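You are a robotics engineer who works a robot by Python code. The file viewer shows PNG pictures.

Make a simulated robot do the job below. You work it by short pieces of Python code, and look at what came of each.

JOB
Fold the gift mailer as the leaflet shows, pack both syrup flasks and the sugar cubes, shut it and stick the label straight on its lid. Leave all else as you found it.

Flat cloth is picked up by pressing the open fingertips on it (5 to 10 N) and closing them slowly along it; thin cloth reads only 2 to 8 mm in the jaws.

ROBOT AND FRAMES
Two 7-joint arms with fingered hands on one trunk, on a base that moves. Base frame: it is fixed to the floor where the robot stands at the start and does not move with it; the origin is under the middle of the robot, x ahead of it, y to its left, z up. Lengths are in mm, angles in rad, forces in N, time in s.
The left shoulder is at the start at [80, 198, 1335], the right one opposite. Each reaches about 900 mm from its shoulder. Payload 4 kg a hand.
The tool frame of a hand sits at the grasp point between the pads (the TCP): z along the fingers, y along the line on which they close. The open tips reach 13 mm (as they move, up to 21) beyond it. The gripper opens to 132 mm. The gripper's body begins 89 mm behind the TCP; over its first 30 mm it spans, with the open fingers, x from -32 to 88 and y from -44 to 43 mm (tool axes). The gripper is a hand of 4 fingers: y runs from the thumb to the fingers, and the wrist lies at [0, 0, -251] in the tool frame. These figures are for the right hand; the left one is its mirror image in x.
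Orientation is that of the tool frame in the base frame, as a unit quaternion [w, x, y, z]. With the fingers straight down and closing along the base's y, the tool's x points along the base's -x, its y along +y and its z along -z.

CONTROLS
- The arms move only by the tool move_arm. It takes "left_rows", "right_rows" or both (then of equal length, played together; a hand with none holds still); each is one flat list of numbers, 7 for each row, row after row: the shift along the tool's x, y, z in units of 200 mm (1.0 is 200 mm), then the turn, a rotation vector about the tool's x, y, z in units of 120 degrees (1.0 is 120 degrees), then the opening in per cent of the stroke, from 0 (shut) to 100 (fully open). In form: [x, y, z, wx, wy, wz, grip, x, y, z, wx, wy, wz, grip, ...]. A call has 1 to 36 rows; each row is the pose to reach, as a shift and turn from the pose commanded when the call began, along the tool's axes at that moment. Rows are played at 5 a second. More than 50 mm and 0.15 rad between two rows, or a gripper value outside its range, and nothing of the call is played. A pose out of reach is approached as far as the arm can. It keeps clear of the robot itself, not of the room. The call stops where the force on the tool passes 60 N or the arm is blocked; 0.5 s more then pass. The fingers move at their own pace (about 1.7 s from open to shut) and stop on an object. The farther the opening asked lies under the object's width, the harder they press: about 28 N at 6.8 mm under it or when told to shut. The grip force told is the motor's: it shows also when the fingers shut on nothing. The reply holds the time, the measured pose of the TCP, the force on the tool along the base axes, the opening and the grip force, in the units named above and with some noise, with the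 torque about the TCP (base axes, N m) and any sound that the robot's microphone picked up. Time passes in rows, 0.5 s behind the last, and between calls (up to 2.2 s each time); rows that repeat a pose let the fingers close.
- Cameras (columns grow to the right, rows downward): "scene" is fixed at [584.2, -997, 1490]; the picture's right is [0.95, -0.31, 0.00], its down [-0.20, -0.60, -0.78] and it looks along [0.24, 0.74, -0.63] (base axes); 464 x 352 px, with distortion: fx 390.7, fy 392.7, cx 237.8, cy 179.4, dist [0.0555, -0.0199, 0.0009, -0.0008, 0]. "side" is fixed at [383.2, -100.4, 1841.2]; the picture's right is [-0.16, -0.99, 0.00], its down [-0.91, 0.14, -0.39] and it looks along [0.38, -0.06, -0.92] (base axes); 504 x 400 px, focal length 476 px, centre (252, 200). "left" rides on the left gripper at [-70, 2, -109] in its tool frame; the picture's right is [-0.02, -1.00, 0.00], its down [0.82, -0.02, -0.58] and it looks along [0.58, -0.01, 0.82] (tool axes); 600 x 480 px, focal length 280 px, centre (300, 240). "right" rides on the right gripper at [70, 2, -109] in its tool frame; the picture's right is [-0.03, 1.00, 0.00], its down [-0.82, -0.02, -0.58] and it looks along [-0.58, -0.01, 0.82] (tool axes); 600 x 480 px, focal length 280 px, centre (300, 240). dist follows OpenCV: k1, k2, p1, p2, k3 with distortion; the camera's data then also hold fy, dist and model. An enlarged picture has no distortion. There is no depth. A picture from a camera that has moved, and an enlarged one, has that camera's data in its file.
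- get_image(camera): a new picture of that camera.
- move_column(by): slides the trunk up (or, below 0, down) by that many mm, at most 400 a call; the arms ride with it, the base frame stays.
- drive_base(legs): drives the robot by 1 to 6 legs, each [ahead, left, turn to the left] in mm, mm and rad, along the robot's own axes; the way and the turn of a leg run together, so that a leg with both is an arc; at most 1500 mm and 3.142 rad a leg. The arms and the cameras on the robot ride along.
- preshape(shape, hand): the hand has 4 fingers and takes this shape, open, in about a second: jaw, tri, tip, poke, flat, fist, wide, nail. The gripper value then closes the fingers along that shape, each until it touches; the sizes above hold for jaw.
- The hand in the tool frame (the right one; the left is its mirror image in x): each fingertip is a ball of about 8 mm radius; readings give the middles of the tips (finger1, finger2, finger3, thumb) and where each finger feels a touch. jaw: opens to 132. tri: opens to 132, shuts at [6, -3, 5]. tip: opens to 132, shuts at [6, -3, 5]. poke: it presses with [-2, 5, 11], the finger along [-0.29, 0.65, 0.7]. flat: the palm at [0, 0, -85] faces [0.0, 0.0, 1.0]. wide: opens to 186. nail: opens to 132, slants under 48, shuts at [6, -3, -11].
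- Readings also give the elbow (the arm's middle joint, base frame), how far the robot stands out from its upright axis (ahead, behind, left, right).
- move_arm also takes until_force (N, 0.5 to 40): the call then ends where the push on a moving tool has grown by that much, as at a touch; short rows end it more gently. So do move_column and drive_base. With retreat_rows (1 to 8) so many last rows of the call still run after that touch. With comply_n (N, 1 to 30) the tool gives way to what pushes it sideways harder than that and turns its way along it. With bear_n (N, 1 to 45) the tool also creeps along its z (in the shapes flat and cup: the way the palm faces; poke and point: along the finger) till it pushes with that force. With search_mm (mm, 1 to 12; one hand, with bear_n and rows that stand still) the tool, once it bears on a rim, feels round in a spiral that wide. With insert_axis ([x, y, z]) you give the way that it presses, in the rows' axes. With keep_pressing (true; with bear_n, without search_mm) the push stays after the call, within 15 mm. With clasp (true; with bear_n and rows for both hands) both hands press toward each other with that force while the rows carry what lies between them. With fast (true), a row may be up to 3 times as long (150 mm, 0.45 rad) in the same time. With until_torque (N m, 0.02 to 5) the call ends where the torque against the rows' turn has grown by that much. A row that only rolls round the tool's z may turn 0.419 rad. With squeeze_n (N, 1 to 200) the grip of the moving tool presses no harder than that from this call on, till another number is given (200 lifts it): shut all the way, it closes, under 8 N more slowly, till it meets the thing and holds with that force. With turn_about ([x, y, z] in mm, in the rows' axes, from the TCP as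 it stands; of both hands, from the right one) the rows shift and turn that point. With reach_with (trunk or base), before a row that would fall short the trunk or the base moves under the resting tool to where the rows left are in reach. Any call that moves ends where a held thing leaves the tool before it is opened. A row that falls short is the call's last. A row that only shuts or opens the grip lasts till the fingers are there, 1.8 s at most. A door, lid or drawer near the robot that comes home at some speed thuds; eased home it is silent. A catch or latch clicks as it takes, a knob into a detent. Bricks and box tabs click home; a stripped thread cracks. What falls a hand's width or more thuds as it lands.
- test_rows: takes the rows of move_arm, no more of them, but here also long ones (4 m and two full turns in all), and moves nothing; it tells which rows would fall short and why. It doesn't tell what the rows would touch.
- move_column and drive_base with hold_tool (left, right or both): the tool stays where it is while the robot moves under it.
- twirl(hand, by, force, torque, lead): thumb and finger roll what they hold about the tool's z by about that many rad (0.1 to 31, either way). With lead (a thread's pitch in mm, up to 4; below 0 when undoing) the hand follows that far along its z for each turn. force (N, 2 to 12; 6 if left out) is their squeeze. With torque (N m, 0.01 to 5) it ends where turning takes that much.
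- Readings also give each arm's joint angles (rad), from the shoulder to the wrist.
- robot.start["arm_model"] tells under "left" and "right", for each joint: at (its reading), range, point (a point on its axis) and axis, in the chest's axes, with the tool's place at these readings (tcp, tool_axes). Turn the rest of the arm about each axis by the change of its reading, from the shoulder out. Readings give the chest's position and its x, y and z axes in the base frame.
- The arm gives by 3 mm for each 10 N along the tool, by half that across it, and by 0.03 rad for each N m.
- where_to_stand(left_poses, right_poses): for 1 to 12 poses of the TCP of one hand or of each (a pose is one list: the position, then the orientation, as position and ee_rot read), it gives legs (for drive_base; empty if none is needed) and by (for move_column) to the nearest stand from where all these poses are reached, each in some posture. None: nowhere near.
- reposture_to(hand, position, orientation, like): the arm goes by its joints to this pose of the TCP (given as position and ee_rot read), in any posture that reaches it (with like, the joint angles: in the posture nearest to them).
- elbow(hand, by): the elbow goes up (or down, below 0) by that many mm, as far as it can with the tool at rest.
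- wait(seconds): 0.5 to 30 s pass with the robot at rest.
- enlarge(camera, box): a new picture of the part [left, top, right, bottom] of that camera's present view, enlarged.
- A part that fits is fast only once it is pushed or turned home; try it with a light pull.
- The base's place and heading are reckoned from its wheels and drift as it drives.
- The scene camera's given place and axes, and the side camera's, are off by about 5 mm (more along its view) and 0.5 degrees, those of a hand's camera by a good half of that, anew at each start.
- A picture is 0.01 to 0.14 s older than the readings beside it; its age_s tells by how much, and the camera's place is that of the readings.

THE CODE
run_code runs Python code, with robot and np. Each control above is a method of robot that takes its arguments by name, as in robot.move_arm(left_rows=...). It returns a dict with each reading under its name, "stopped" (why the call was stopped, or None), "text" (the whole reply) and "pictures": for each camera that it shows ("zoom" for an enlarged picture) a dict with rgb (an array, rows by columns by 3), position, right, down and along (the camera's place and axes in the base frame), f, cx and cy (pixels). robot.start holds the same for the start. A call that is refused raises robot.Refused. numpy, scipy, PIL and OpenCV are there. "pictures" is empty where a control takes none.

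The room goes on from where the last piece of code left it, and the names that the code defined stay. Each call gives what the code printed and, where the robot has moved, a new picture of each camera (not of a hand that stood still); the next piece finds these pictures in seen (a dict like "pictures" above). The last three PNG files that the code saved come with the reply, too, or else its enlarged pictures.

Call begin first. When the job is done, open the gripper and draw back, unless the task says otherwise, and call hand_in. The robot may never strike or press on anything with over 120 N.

Request:
begin()

```text
The code runs in /workdir/runs/start0.
time_s: 0.0
left_position: [404.4, 218.1, 948.3]
left_ee_rot: [0.0, 0.001, 1.0, 0.001]
left_contact_force: [0.3, 0.1, 0.2]
left_torque: [-0.02, 0.02, 0.0]
left_width: 131.9
left_grip_force: 0.1
left_shape: jaw
left_fingertips: [[-17.1, 73.8, 4.9], [18.2, 74.0, 5.1], [17.6, -73.8, 4.8], [-17.9, -74.7, 5.0]]
left_joint angles: [0.061, -0.747, 1.515, 1.199, 1.047, -2.581, 2.557]
left_elbow: [106.4, 199.7, 1118.5]
right_position: [349.4, -168.9, 989.8]
right_ee_rot: [0.0, 0.0, 1.0, 0.0]
right_contact_force: [0.2, 0.2, 0.2]
right_torque: [0.0, 0.0, -0.02]
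right_width: 132.2
right_grip_force: 0.1
right_shape: jaw
right_fingertips: [[17.9, 74.2, 5.1], [-17.4, 73.7, 5.0], [-18.4, -73.8, 5.0], [18.0, -74.0, 4.7]]
right_joint angles: [-0.106, -1.011, 1.628, 1.443, 1.847, 2.861, 0.384]
right_elbow: [66.3, -199.2, 1128.9]
trunk travel left (down, up): [-744.0, 96.0]
robot x, y, heading: [-0.1, 1.7, -0.0]
stands out: [499.0, 275.0, 301.0, 275.0]
chest position: [2.4, 0.7, 1334.0]
chest axes: [[1.0, 0.0, -0.001], [0.0, 1.0, -0.0001], [0.001, 0.0001, 1.0]]
at 0 s; pictures: scene, right, left, side
```

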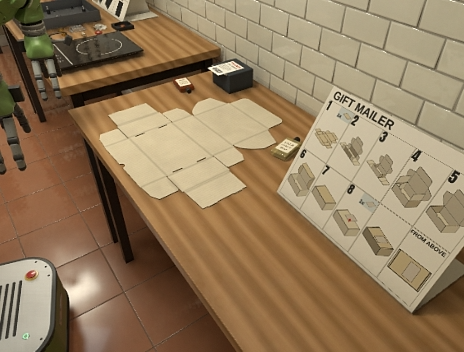

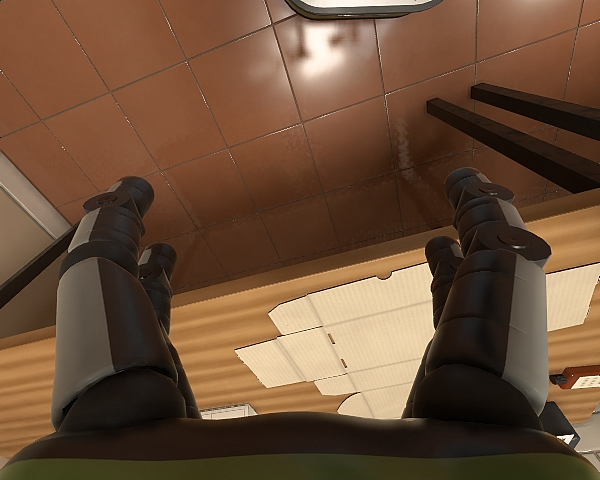

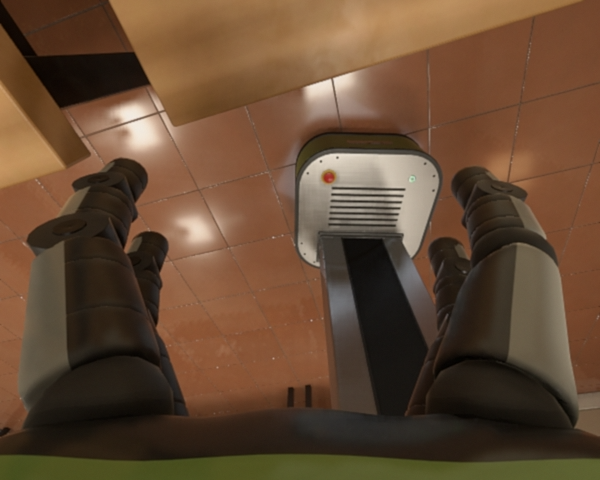

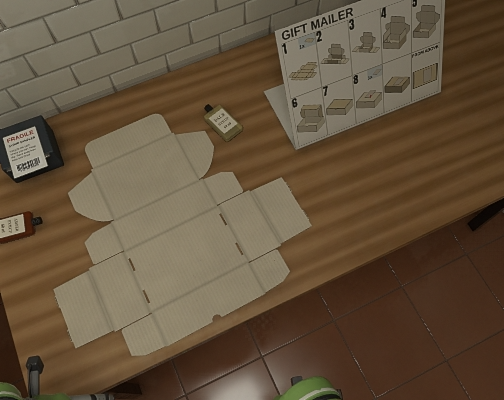

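```python
from PIL import Image
print(robot.start.keys())
def save(rgb,name,scale=1):
    im=Image.fromarray(np.asarray(rgb).astype(np.uint8))
    if scale!=1: im=im.resize((int(im.width*scale),int(im.height*scale)),Image.LANCZOS)
    im.save(name)
r=robot.enlarge(camera='scene',box=[270,80,464,320]); print(r['text']); 
save(r['pictures']['zoom']['rgb'],'a.png')
r=robot.enlarge(camera='side',box=[265,0,455,150]); 
save(r['pictures']['zoom']['rgb'],'b.png')
r=robot.enlarge(camera='side',box=[0,80,330,370]); 
save(r['pictures']['zoom']['rgb'],'c.png')
print({k:v for k,v in r['pictures']['zoom'].items() if k!='rgb'}, r['pictures']['zoom']['rgb'].shape)
print(robot.start['arm_model'])
```

```text
dict_keys(['stopped', 'text', 'time_s', 'left_position', 'left_ee_rot', 'left_contact_force', 'left_torque', 'left_width', 'left_grip_force', 'left_shape', 'left_fingertips', 'left_joint angles', 'left_elbow', 'right_position', 'right_ee_rot', 'right_contact_force', 'right_torque', 'right_width', 'right_grip_force', 'right_shape', 'right_fingertips', 'right_joint angles', 'right_elbow', 'trunk travel left (down, up)', 'robot x, y, heading', 'stands out', 'chest position', 'chest axes', 'pictures', 'arm_model'])
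1.49 times; it has an f, cx and cy of its own
{'position': array([ 383.2, -100.4, 1841.2]), 'right': array([-0.1555, -0.9878,  0.    ]), 'down': array([-0.9107,  0.1433, -0.3874]), 'along': array([ 0.3827, -0.0602, -0.9219]), 'f': 657.3, 'cx': 347.6, 'cy': 165.5, 'age_s': 0.036} (400, 504, 3)
{'left': {'at': [0.06109, -0.74718, 1.51529, 1.19956, 1.0479, -2.58169, 2.55761], 'range': [[-1.8675, 1.8675], [-1.15192, 2.16421], [-0.45379, 1.65806], [0.03491, 2.56563], [-2.86234, 2.86234], [-2.86234, 2.86234], [-3.00197, 3.00197]], 'point': [[78.6, 197.4, 100.3], [78.7, 197.5, 0.2], [-35.1, 190.5, -123.1], [107.4, 199.2, -218.7], [211.1, 205.6, -214.1], [402.0, 217.2, -133.7], [402.2, 217.3, -203.7]], 'axis': [[-0.001, -0.0001, 1.0], [0.0611, -0.9981, 0.0], [0.0611, -0.9981, 0.0], [0.0611, -0.9981, 0.0], [-0.9202, -0.0563, -0.3875], [-0.724, -0.4775, 0.4978], [-0.0024, -0.0013, 1.0]], 'slides': [False, False, False, False, False, False, False], 'tcp': [402.7, 217.6, -385.0], 'tool_axes': [[-1.0, 0.0007, -0.0024], [0.0007, 1.0, 0.0013], [0.0024, 0.0013, -1.0]]}, 'right': {'at': [-0.10716, -1.0102, 1.62787, 1.44269, 1.84691, 2.86007, 0.38345], 'range': [[-1.8675, 1.8675], [-1.15192, 2.16421], [-0.45379, 1.65806], [0.03491, 2.56563], [-2.86234, 2.86234], [-2.86234, 2.86234], [-3.00197, 3.00197]], 'point': [[78.6, -197.6, 100.3], [78.7, -197.6, 0.2], [-62.6, -212.8, -89.2], [63.4, -199.3, -205.1], [165.9, -188.2, -190.9], [347.9, -168.7, -93.2], [348.0, -168.6, -163.2]], 'axis': [[0.001, 0.0001, -1.0], [0.107, -0.9943, 0.0], [0.107, -0.9943, 0.0], [0.107, -0.9943, 0.0], [0.877, 0.0944, 0.4711], [0.8036, 0.3239, -0.4992], [0.0011, 0.0001, -1.0]], 'slides': [False, False, False, False, False, False, False], 'tcp': [348.2, -168.6, -344.5], 'tool_axes': [[-1.0, 0.0001, -0.0011], [0.0001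, 1.0, 0.0001], [0.0011, 0.0001, -1.0]]}}
at 0 s; pictures: a.png, b.png, c.png
```

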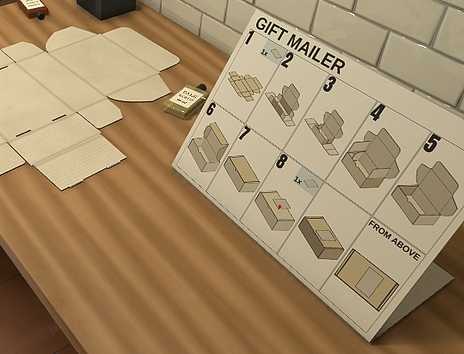

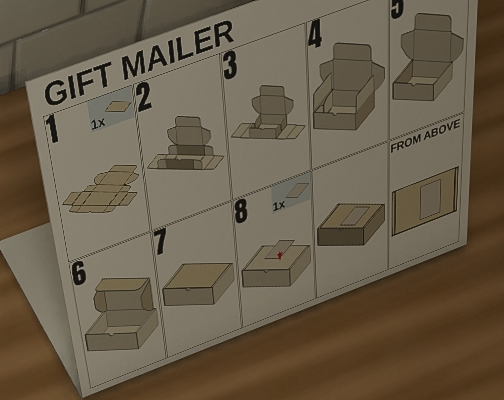

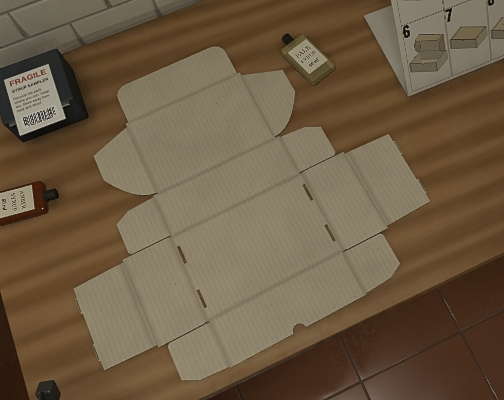

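```python
def zoom(cam,box,name=None,scale=1):
    r=robot.enlarge(camera=cam,box=[int(b) for b in box]); p=r['pictures']['zoom']
    if name: save(p['rgb'],name,scale)
    return p
def mont(ps,name,cols=2,scale=1):
    ims=[Image.fromarray(np.asarray(p['rgb'] if isinstance(p,dict) else p).astype(np.uint8)) for p in ps]
    w=max(i.width for i in ims);h=max(i.height for i in ims)
    rows=(len(ims)+cols-1)//cols
    M=Image.new('RGB',(w*cols,h*rows))
    for k,i in enumerate(ims): M.paste(i,((k%cols)*w,(k//cols)*h))
    if scale!=1: M=M.resize((int(M.width*scale),int(M.height*scale)),Image.LANCZOS)
    M.save(name)
mont([zoom('scene',b) for b in ([305,100,375,170],[355,130,425,200],[385,150,464,240],[275,145,345,215])],'a.png',2,1.3)
mont([zoom('side',b) for b in ([280,25,350,90],[340,10,420,70],[375,0,445,60],[290,80,360,140])],'b.png',2,1.3)
mont([zoom('scene',b) for b in ([325,180,395,250],[355,215,445,305])]+[zoom('side',b) for b in ([345,60,415,120],[385,40,450,105])],'c.png',2,1.3)
```

```text
at 0 s; pictures: a.png, b.png, c.png
```

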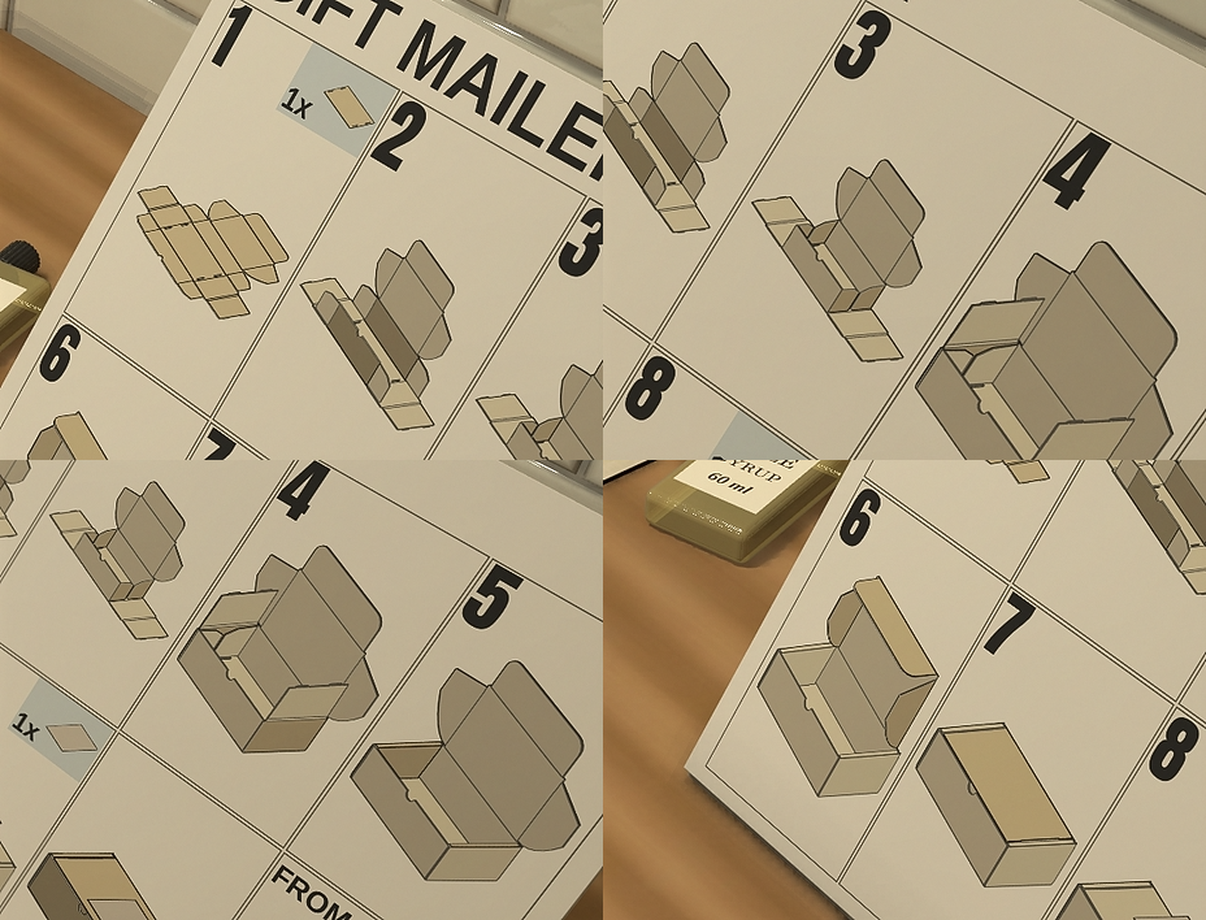

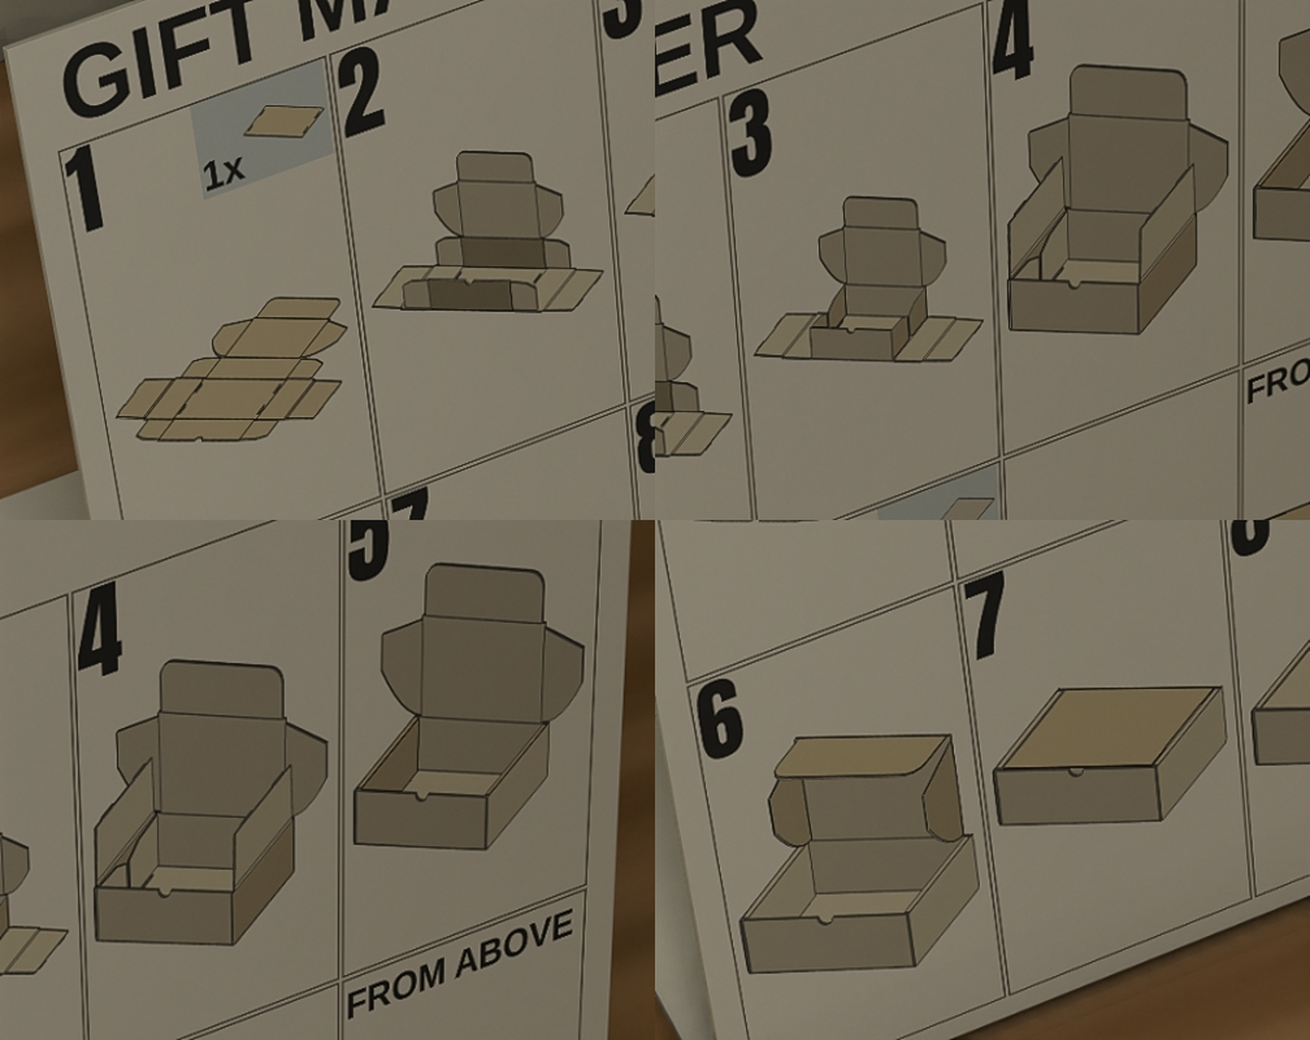

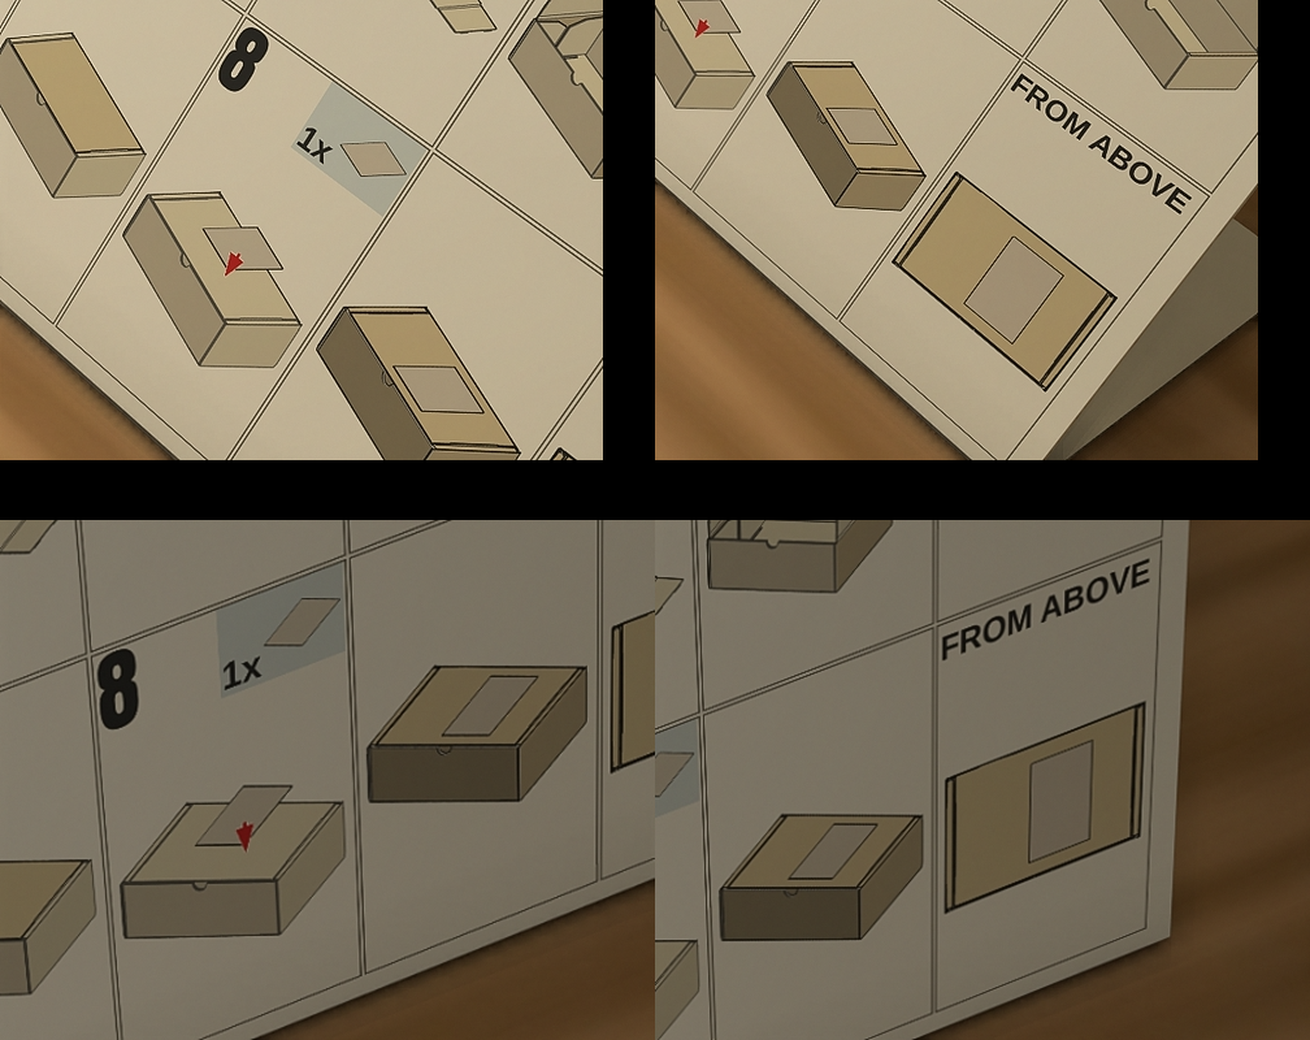

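```python
mont([zoom('scene',b) for b in ([165,45,265,110],[255,120,320,175],[0,0,160,120],[60,70,180,170])],'a.png',2,1.3)
mont([zoom('side',b) for b in ([0,105,90,190],[0,190,70,260],[185,90,260,150],[0,280,160,400])],'b.png',2,1.3)
mont([zoom('right',b) for b in ([500,340,600,480],[180,380,300,450],[220,250,420,430],[400,230,600,400])],'c.png',2,1.1)
```

```text
at 0 s; pictures: a.png, b.png, c.png
```

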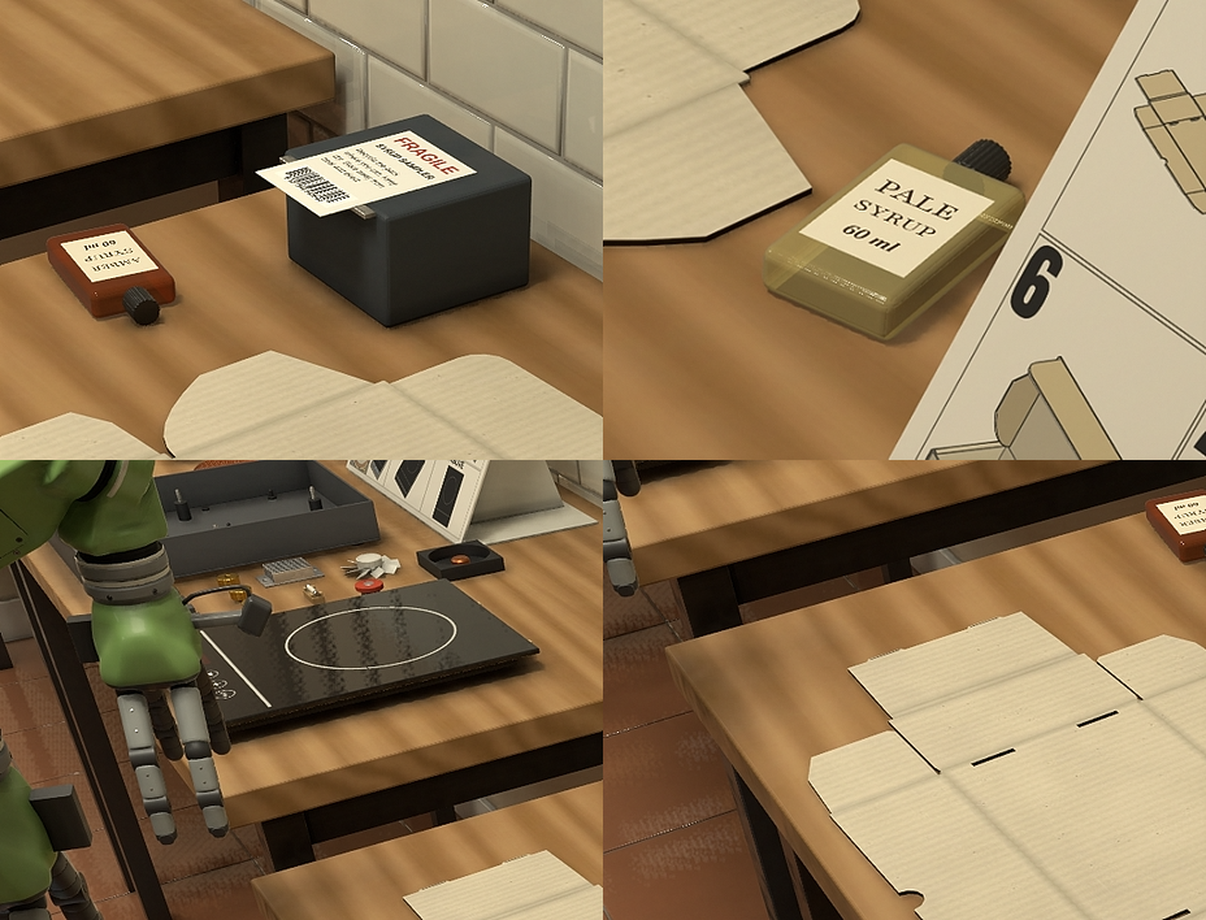

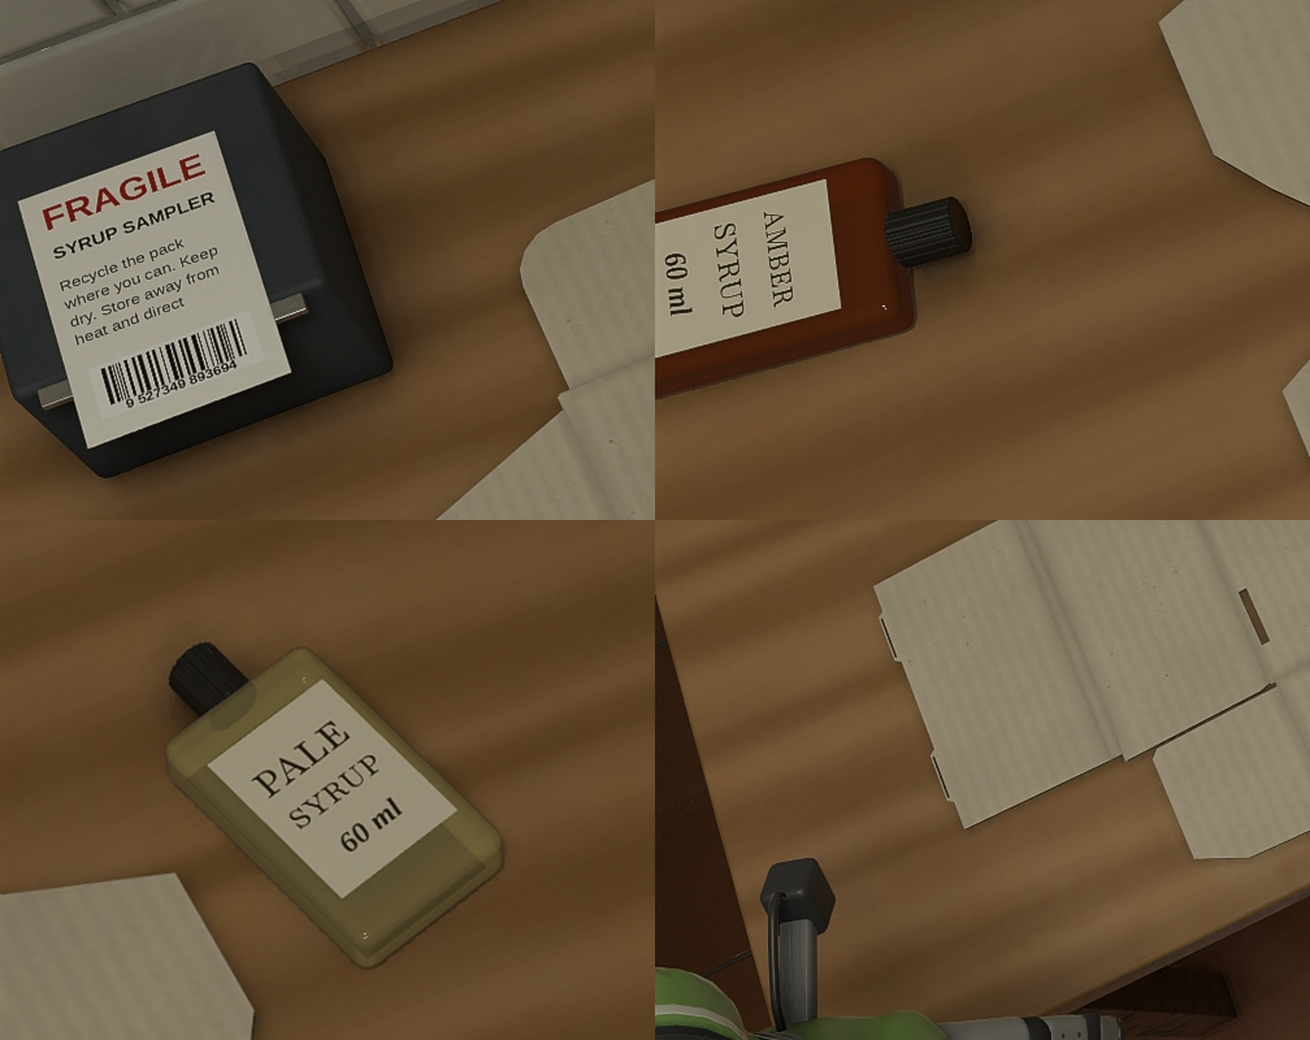

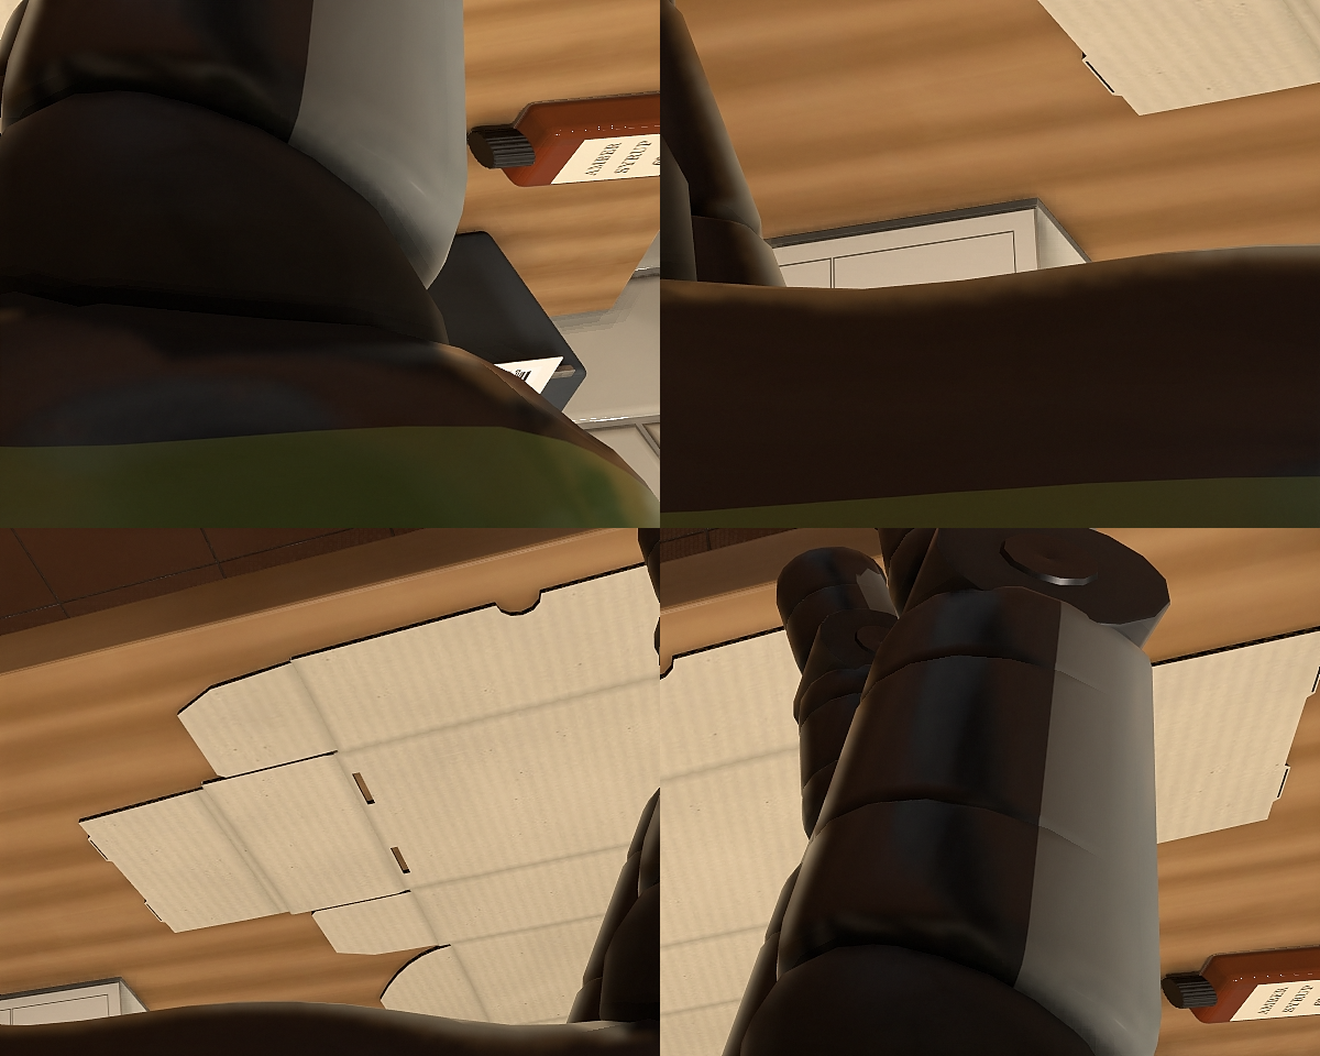

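```python
import cv2
from scipy.spatial.transform import Rotation as Rot
def ray(p,u,v):
    if p.get('dist') is not None:
        K=np.array([[p['f'],0,p['cx']],[0,p.get('fy',p['f']),p['cy']],[0,0,1]])
        x,y=cv2.undistortPoints(np.array([[[u,v]]],float),K,np.array(p['dist'],float))[0,0]
    else:
        x=(u-p['cx'])/p['f'];y=(v-p['cy'])/p['f']
    d=np.array(p['along'])+x*np.array(p['right'])+y*np.array(p['down'])
    return np.array(p['position'],float),d/np.linalg.norm(d)
def onz(p,u,v,z):
    o,d=ray(p,u,v); return o+d*(z-o[2])/d[2]
def tri(*obs):
    A=np.zeros((3,3));b=np.zeros(3);rs=[]
    for p,u,v in obs:
        o,d=ray(p,u,v);M=np.eye(3)-np.outer(d,d);A+=M;b+=M@o;rs.append((o,M))
    X=np.linalg.solve(A,b)
    return X,[round(float(np.linalg.norm(M@(X-o))),1) for o,M in rs]
def proj(p,X):
    X=np.atleast_2d(X)-np.array(p['position'])
    z=X@np.array(p['along']);x=X@np.array(p['right'])/z;y=X@np.array(p['down'])/z
    if p.get('dist') is not None:
        k1,k2,p1,p2,k3=p['dist'];r2=x*x+y*y;s=1+k1*r2+k2*r2*r2
        x,y=x*s+2*p1*x*y+p2*(r2+2*x*x),y*s+p1*(r2+2*y*y)+2*p2*x*y
    return np.stack([p['cx']+p['f']*x,p['cy']+p.get('fy',p['f'])*y],1)
np.set_printoptions(precision=1,suppress=True,linewidth=160)
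S=robot.start['pictures']
print({k:v for k,v in S['scene'].items() if k!='rgb'})
pz=zoom('scene',[90,85,290,220],'a.png',2.5)
ps=zoom('side',[40,100,325,365],'b.png',2.5)
```

```text
{'position': array([ 584.2, -997. , 1490. ]), 'right': array([ 1. , -0.3,  0. ]), 'down': array([-0.2, -0.6, -0.8]), 'along': array([ 0.2,  0.7, -0.6]), 'f': 390.7, 'cx': 237.8, 'cy': 179.4, 'fy': 392.7, 'dist': array([ 0.1, -0. ,  0. , -0. ,  0. ]), 'model': 'radial', 'age_s': 0.033}
at 0 s; pictures: a.png, b.png
```

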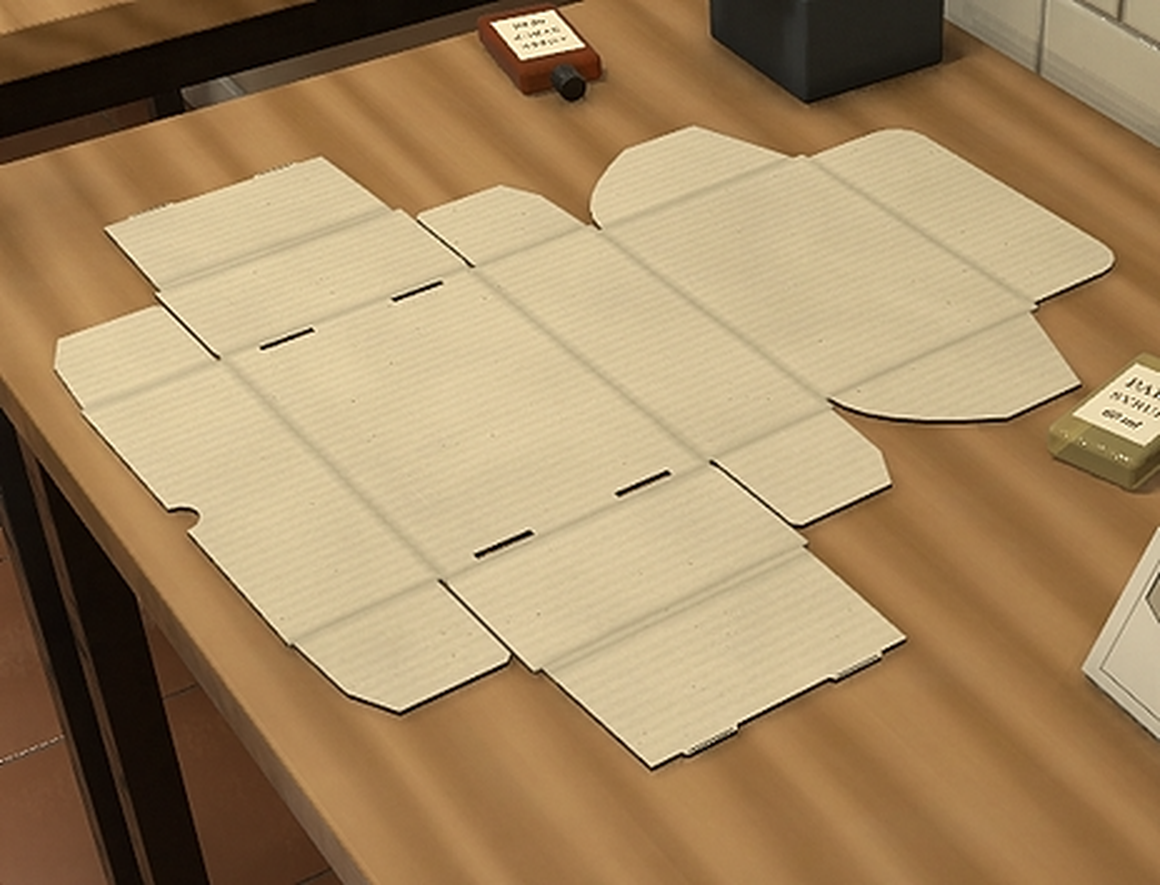

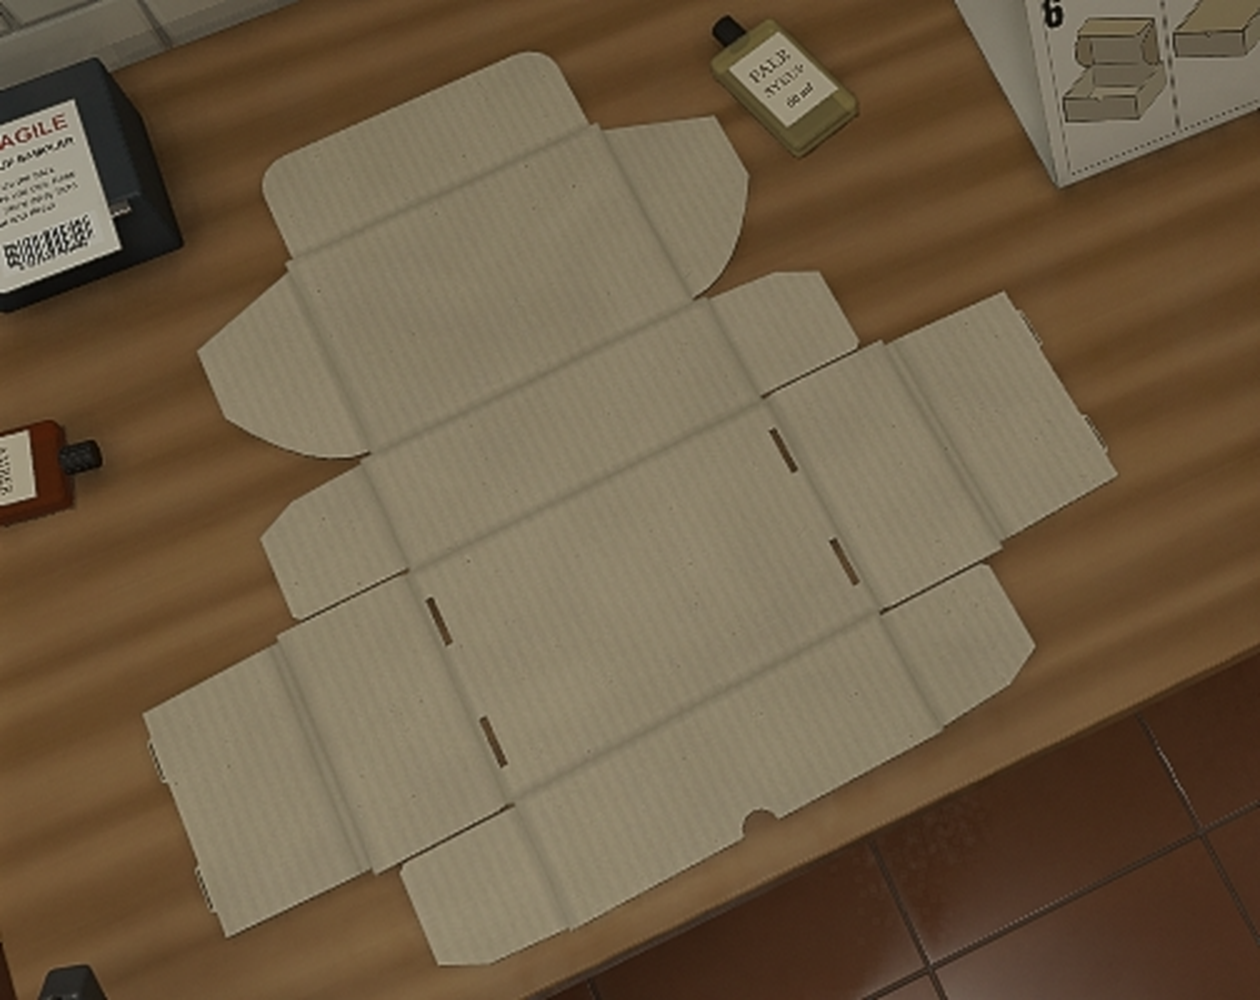

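```python
def uv(u,v,s): return ((u+0.5)/s-0.5,(v+0.5)/s-0.5)
pts={'Lfar':((323,156),(143,713)),'Lnear':((105,230),(226,937)),'Rnear':((652,766),(1117,474)),'Rfar':((907,637),(1004,292)),
'baseNL':((219,358),(513,805)),'baseFL':((472,266),(408,571)),'baseNR':((440,579),(881,612)),'baseFR':((710,461),(763,397)),
'lidL':((695,126),(198,352)),'lidR':((1081,384),(715,116)),'earNL':((57,338),(439,964)),'earNR':((400,711),(1035,646))}
P={}
for k,(a,b) in pts.items():
    X,e=tri((pz,*uv(*a,2.5)),(ps,*uv(*b,2.5)));P[k]=X;print(k,X,e)
```

```text
Lfar [665.6 286.  825.6] [1.5, 1.5]
Lnear [534.5 241.9 822.4] [2.5, 2.5]
Rnear [ 724.2 -291.2  817.3] [0.8, 0.8]
Rfar [ 855.1 -245.4  818.1] [0.1, 0.1]
baseNL [582.   82.7 822.7] [1.4, 1.4]
baseFL [727.5 133.5 823.3] [1.0, 1.0]
baseNR [ 660.7 -137.3  819.2] [1.2, 1.2]
baseFR [806.1 -86.4 820.2] [0.8, 0.8]
lidL [889.2 254.1 824.5] [0.0, 0.0]
lidR [1009.3  -80.7  820.2] [0.0, 0.0]
earNL [502.2 128.  824.1] [2.5, 2.5]
earNR [ 627.4 -222.6  817.6] [1.0, 1.0]
at 0 s; pictures: none, as the robot has not moved
```

```python
from PIL import ImageDraw
class Fr:
    def __init__(s,o,a): s.o=np.array(o,float); s.a=a; c,si=np.cos(a),np.sin(a); s.R=np.array([[c,-si,0],[si,c,0],[0,0,1]])
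    def w(s,X): return np.asarray(X,float)@s.R.T+s.o
    def l(s,X): return (np.asarray(X,float)-s.o)@s.R
B0=Fr([694,-2,819],np.radians(19.3))
def plan(p,F,xr,yr,z,name=None,s=2,grid=20):
    # picture: up=+x, left=+y
    H=int((xr[1]-xr[0])*s);W=int((yr[1]-yr[0])*s)
    jj,ii=np.meshgrid(np.arange(W),np.arange(H))
    L=np.stack([xr[1]-ii/s,yr[1]-jj/s,np.full(ii.shape,z,float)],-1).reshape(-1,3)
    q=proj(p,F.w(L)).reshape(H,W,2).astype(np.float32)
    im=cv2.remap(np.asarray(p['rgb']).astype(np.uint8),q[...,0],q[...,1],cv2.INTER_CUBIC)
    I=Image.fromarray(im);d=ImageDraw.Draw(I,'RGBA')
    if grid:
        for x in range(int(np.ceil(xr[0]/grid))*grid,int(xr[1])+1,grid):
            y_=(xr[1]-x)*s; d.line([(0,y_),(W,y_)],fill=(0,255,255,110 if x%100==0 else 40)); d.text((2,y_-5),str(x),fill=(255,255,0,255))
        for y in range(int(np.ceil(yr[0]/grid))*grid,int(yr[1])+1,grid):
            x_=(yr[1]-y)*s; d.line([(x_,0),(x_,H)],fill=(0,255,255,110 if y%100==0 else 40)); d.text((x_-8,2),str(y),fill=(255,255,0,255))
    if name: I.save(name)
    return np.array(I)
plan(ps,B0,[-200,420],[-320,320],2,'a.png')
plan(S['side'],B0,[-300,600],[-900,520],0,'b.png',s=1,grid=50)
plan(S['scene'],B0,[-300,600],[-900,520],0,'c.png',s=1,grid=50);
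```

```text
at 0 s; pictures: a.png, b.png, c.png
```

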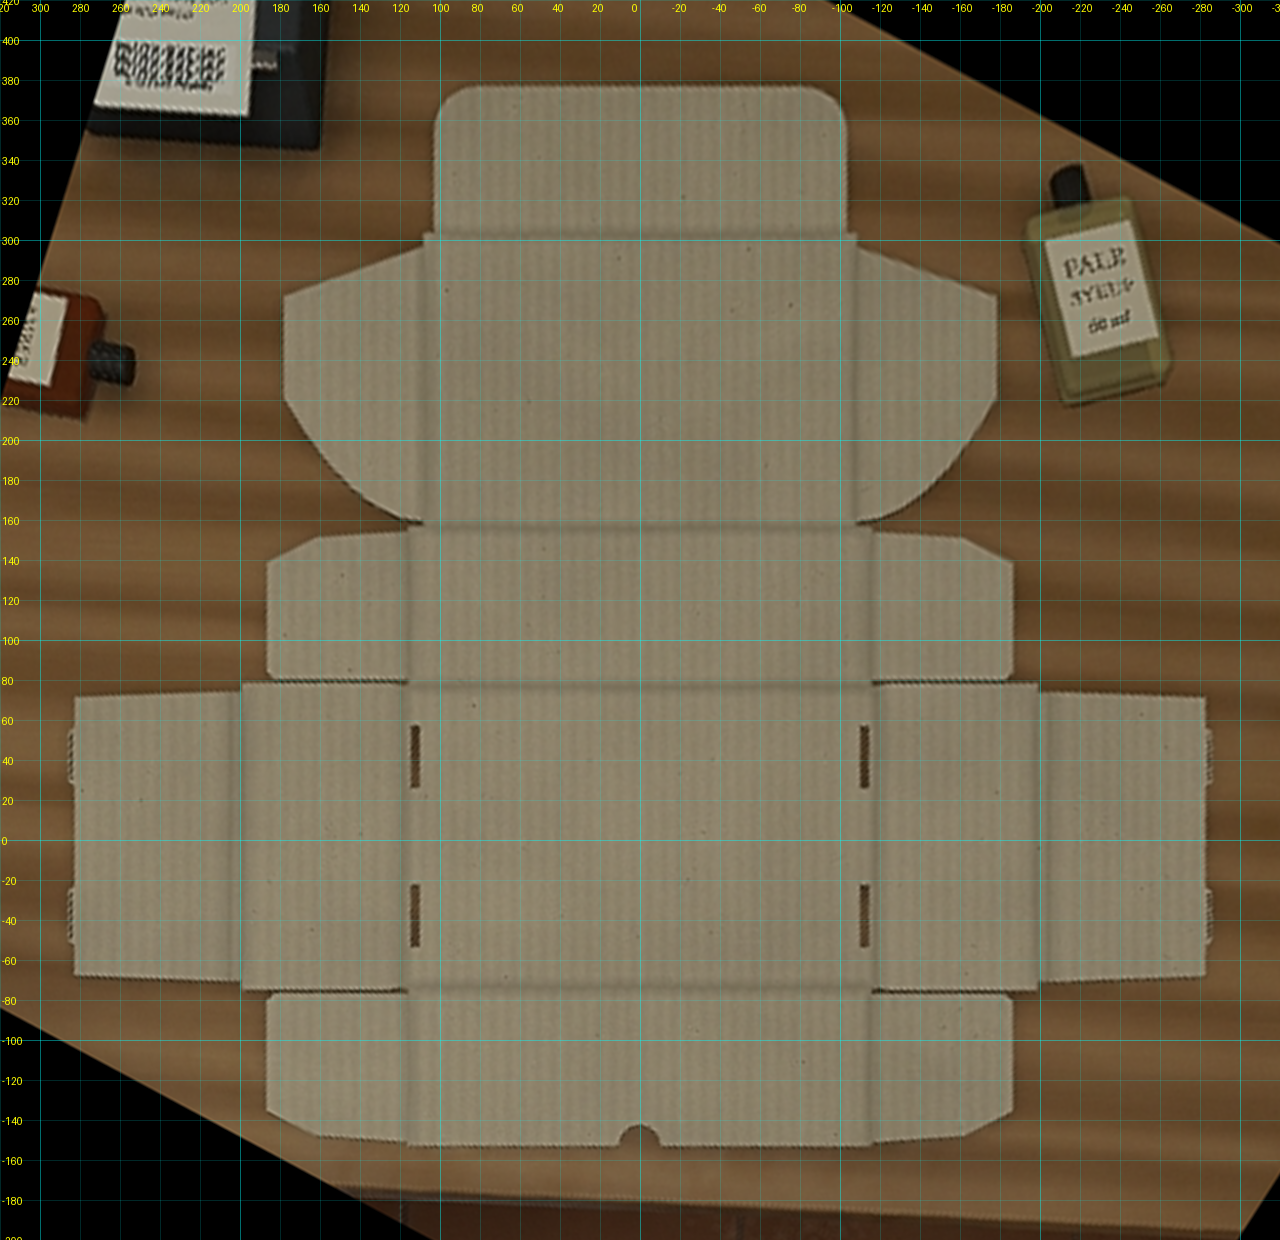

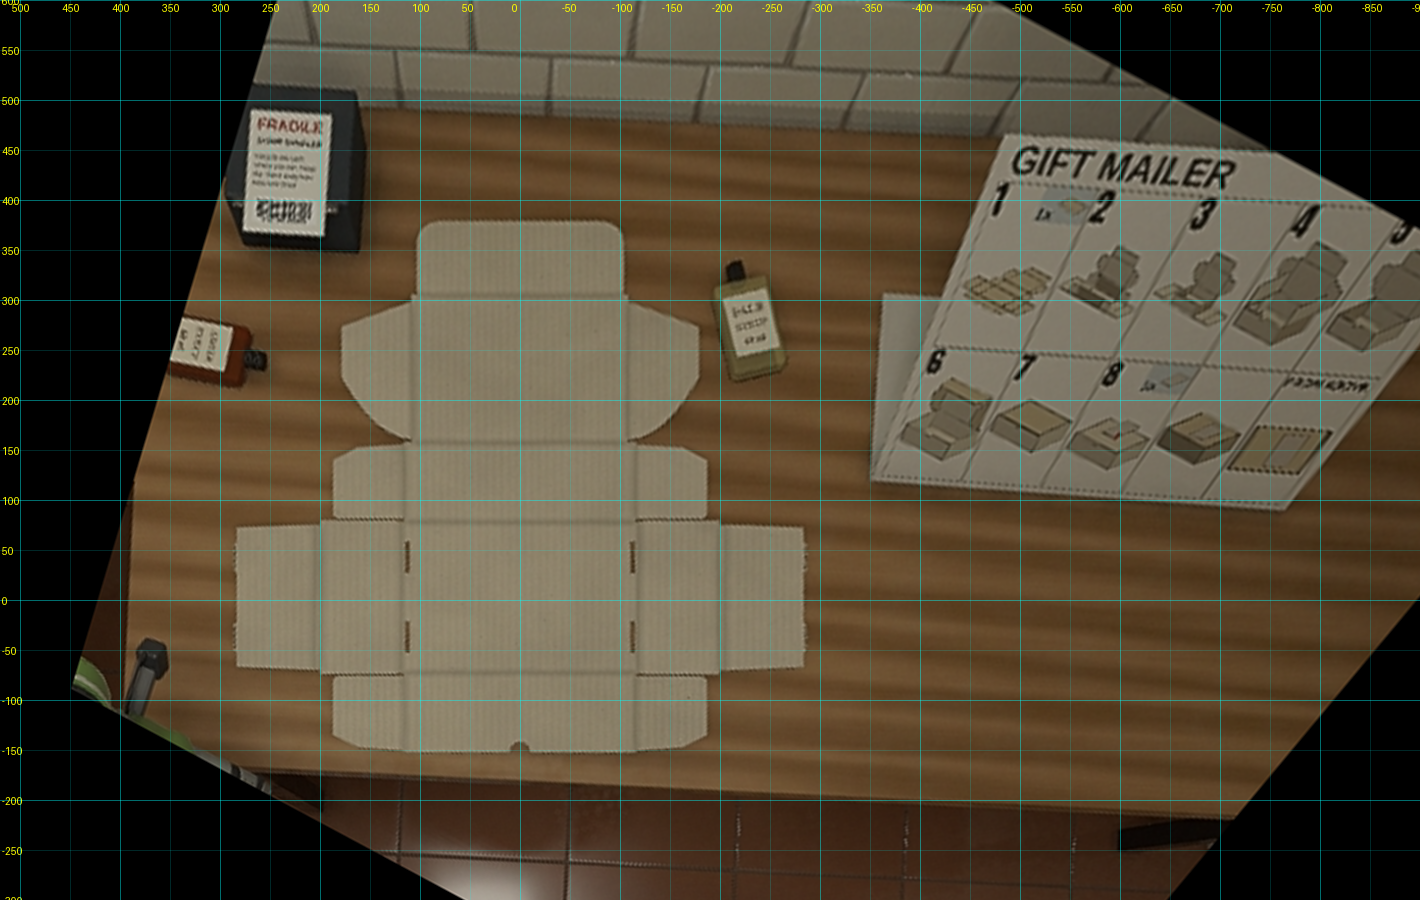

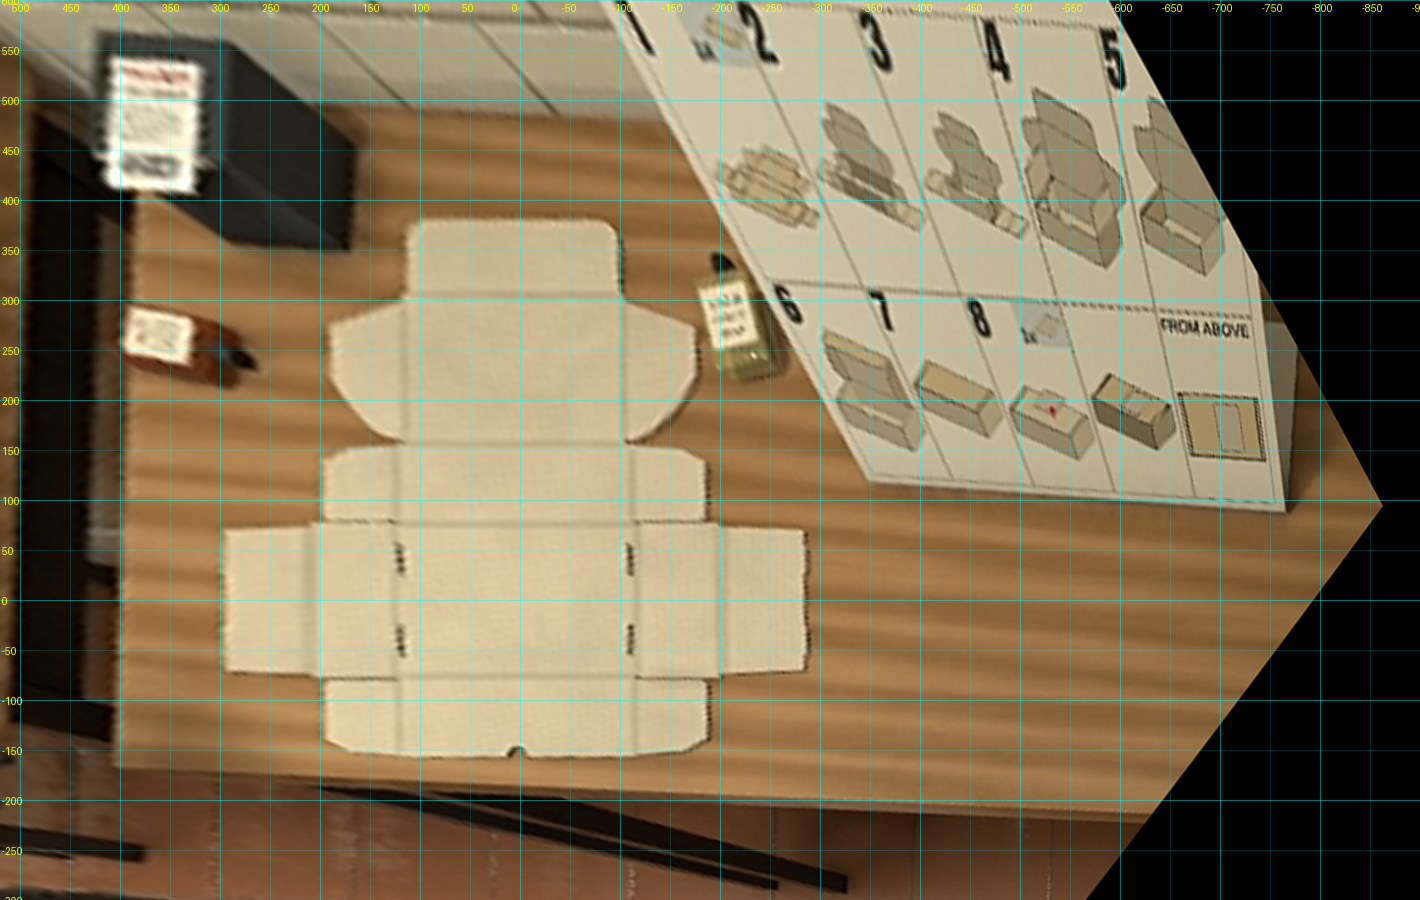

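```python
ST={'r':robot.start}
GR={'left':100.0,'right':100.0}
def upd(r):
    if 'left_position' in r or 'right_position' in r:
        d=dict(ST['r']); d.update({k:v for k,v in r.items()}); ST['r']=d
    return r
def q2R(q): return Rot.from_quat([q[1],q[2],q[3],q[0]]).as_matrix()
def R2q(R): q=Rot.from_matrix(R).as_quat(); return [float(q[3]),float(q[0]),float(q[1]),float(q[2])]
def poseW(h): r=ST['r']; return np.array(r[h+'_position'],float),q2R(r[h+'_ee_rot'])
r=upd(robot.drive_base(legs=[[0,0,0.337],[134,-231,0]]))
print(r['text'])
```

```text
time_s: 3.6
left_position: [512.2, 167.4, 948.8]
left_ee_rot: [-0.001, -0.176, 0.984, 0.001]
left_contact_force: [0.7, -0.2, 0.2]
left_torque: [0.0, 0.03, 0.01]
left_width: 131.9
left_grip_force: 0.0
left_shape: jaw
left_fingertips: [[-17.1, 73.8, 4.9], [18.2, 74.0, 5.1], [17.6, -73.8, 4.8], [-17.9, -74.7, 5.0]]
left_joint angles: [0.061, -0.747, 1.517, 1.197, 1.049, -2.583, 2.559]
left_elbow: [239.2, 49.4, 1117.3]
right_position: [595.2, -213.8, 989.3]
right_ee_rot: [-0.002, -0.176, 0.984, 0.0]
right_contact_force: [0.9, -0.6, -0.7]
right_torque: [0.06, -0.01, 0.0]
right_width: 132.2
right_grip_force: 0.1
right_shape: jaw
right_fingertips: [[17.9, 74.2, 5.1], [-17.4, 73.7, 5.0], [-18.4, -73.8, 5.0], [18.0, -74.0, 4.7]]
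right_joint angles: [-0.108, -1.009, 1.63, 1.44, 1.847, 2.861, 0.382]
right_elbow: [337.4, -339.7, 1130.2]
trunk travel left (down, up): [-744.0, 96.0]
robot x, y, heading: [211.3, -176.3, 0.358]
stands out: [500.0, 275.0, 300.0, 275.0]
chest position: [210.2, -177.0, 1334.7]
chest axes: [[0.9382, 0.3461, -0.0017], [-0.3461, 0.9382, 0.0012], [0.002, -0.0006, 1.0]]
at 4 s; pictures: scene, right, left, side
```

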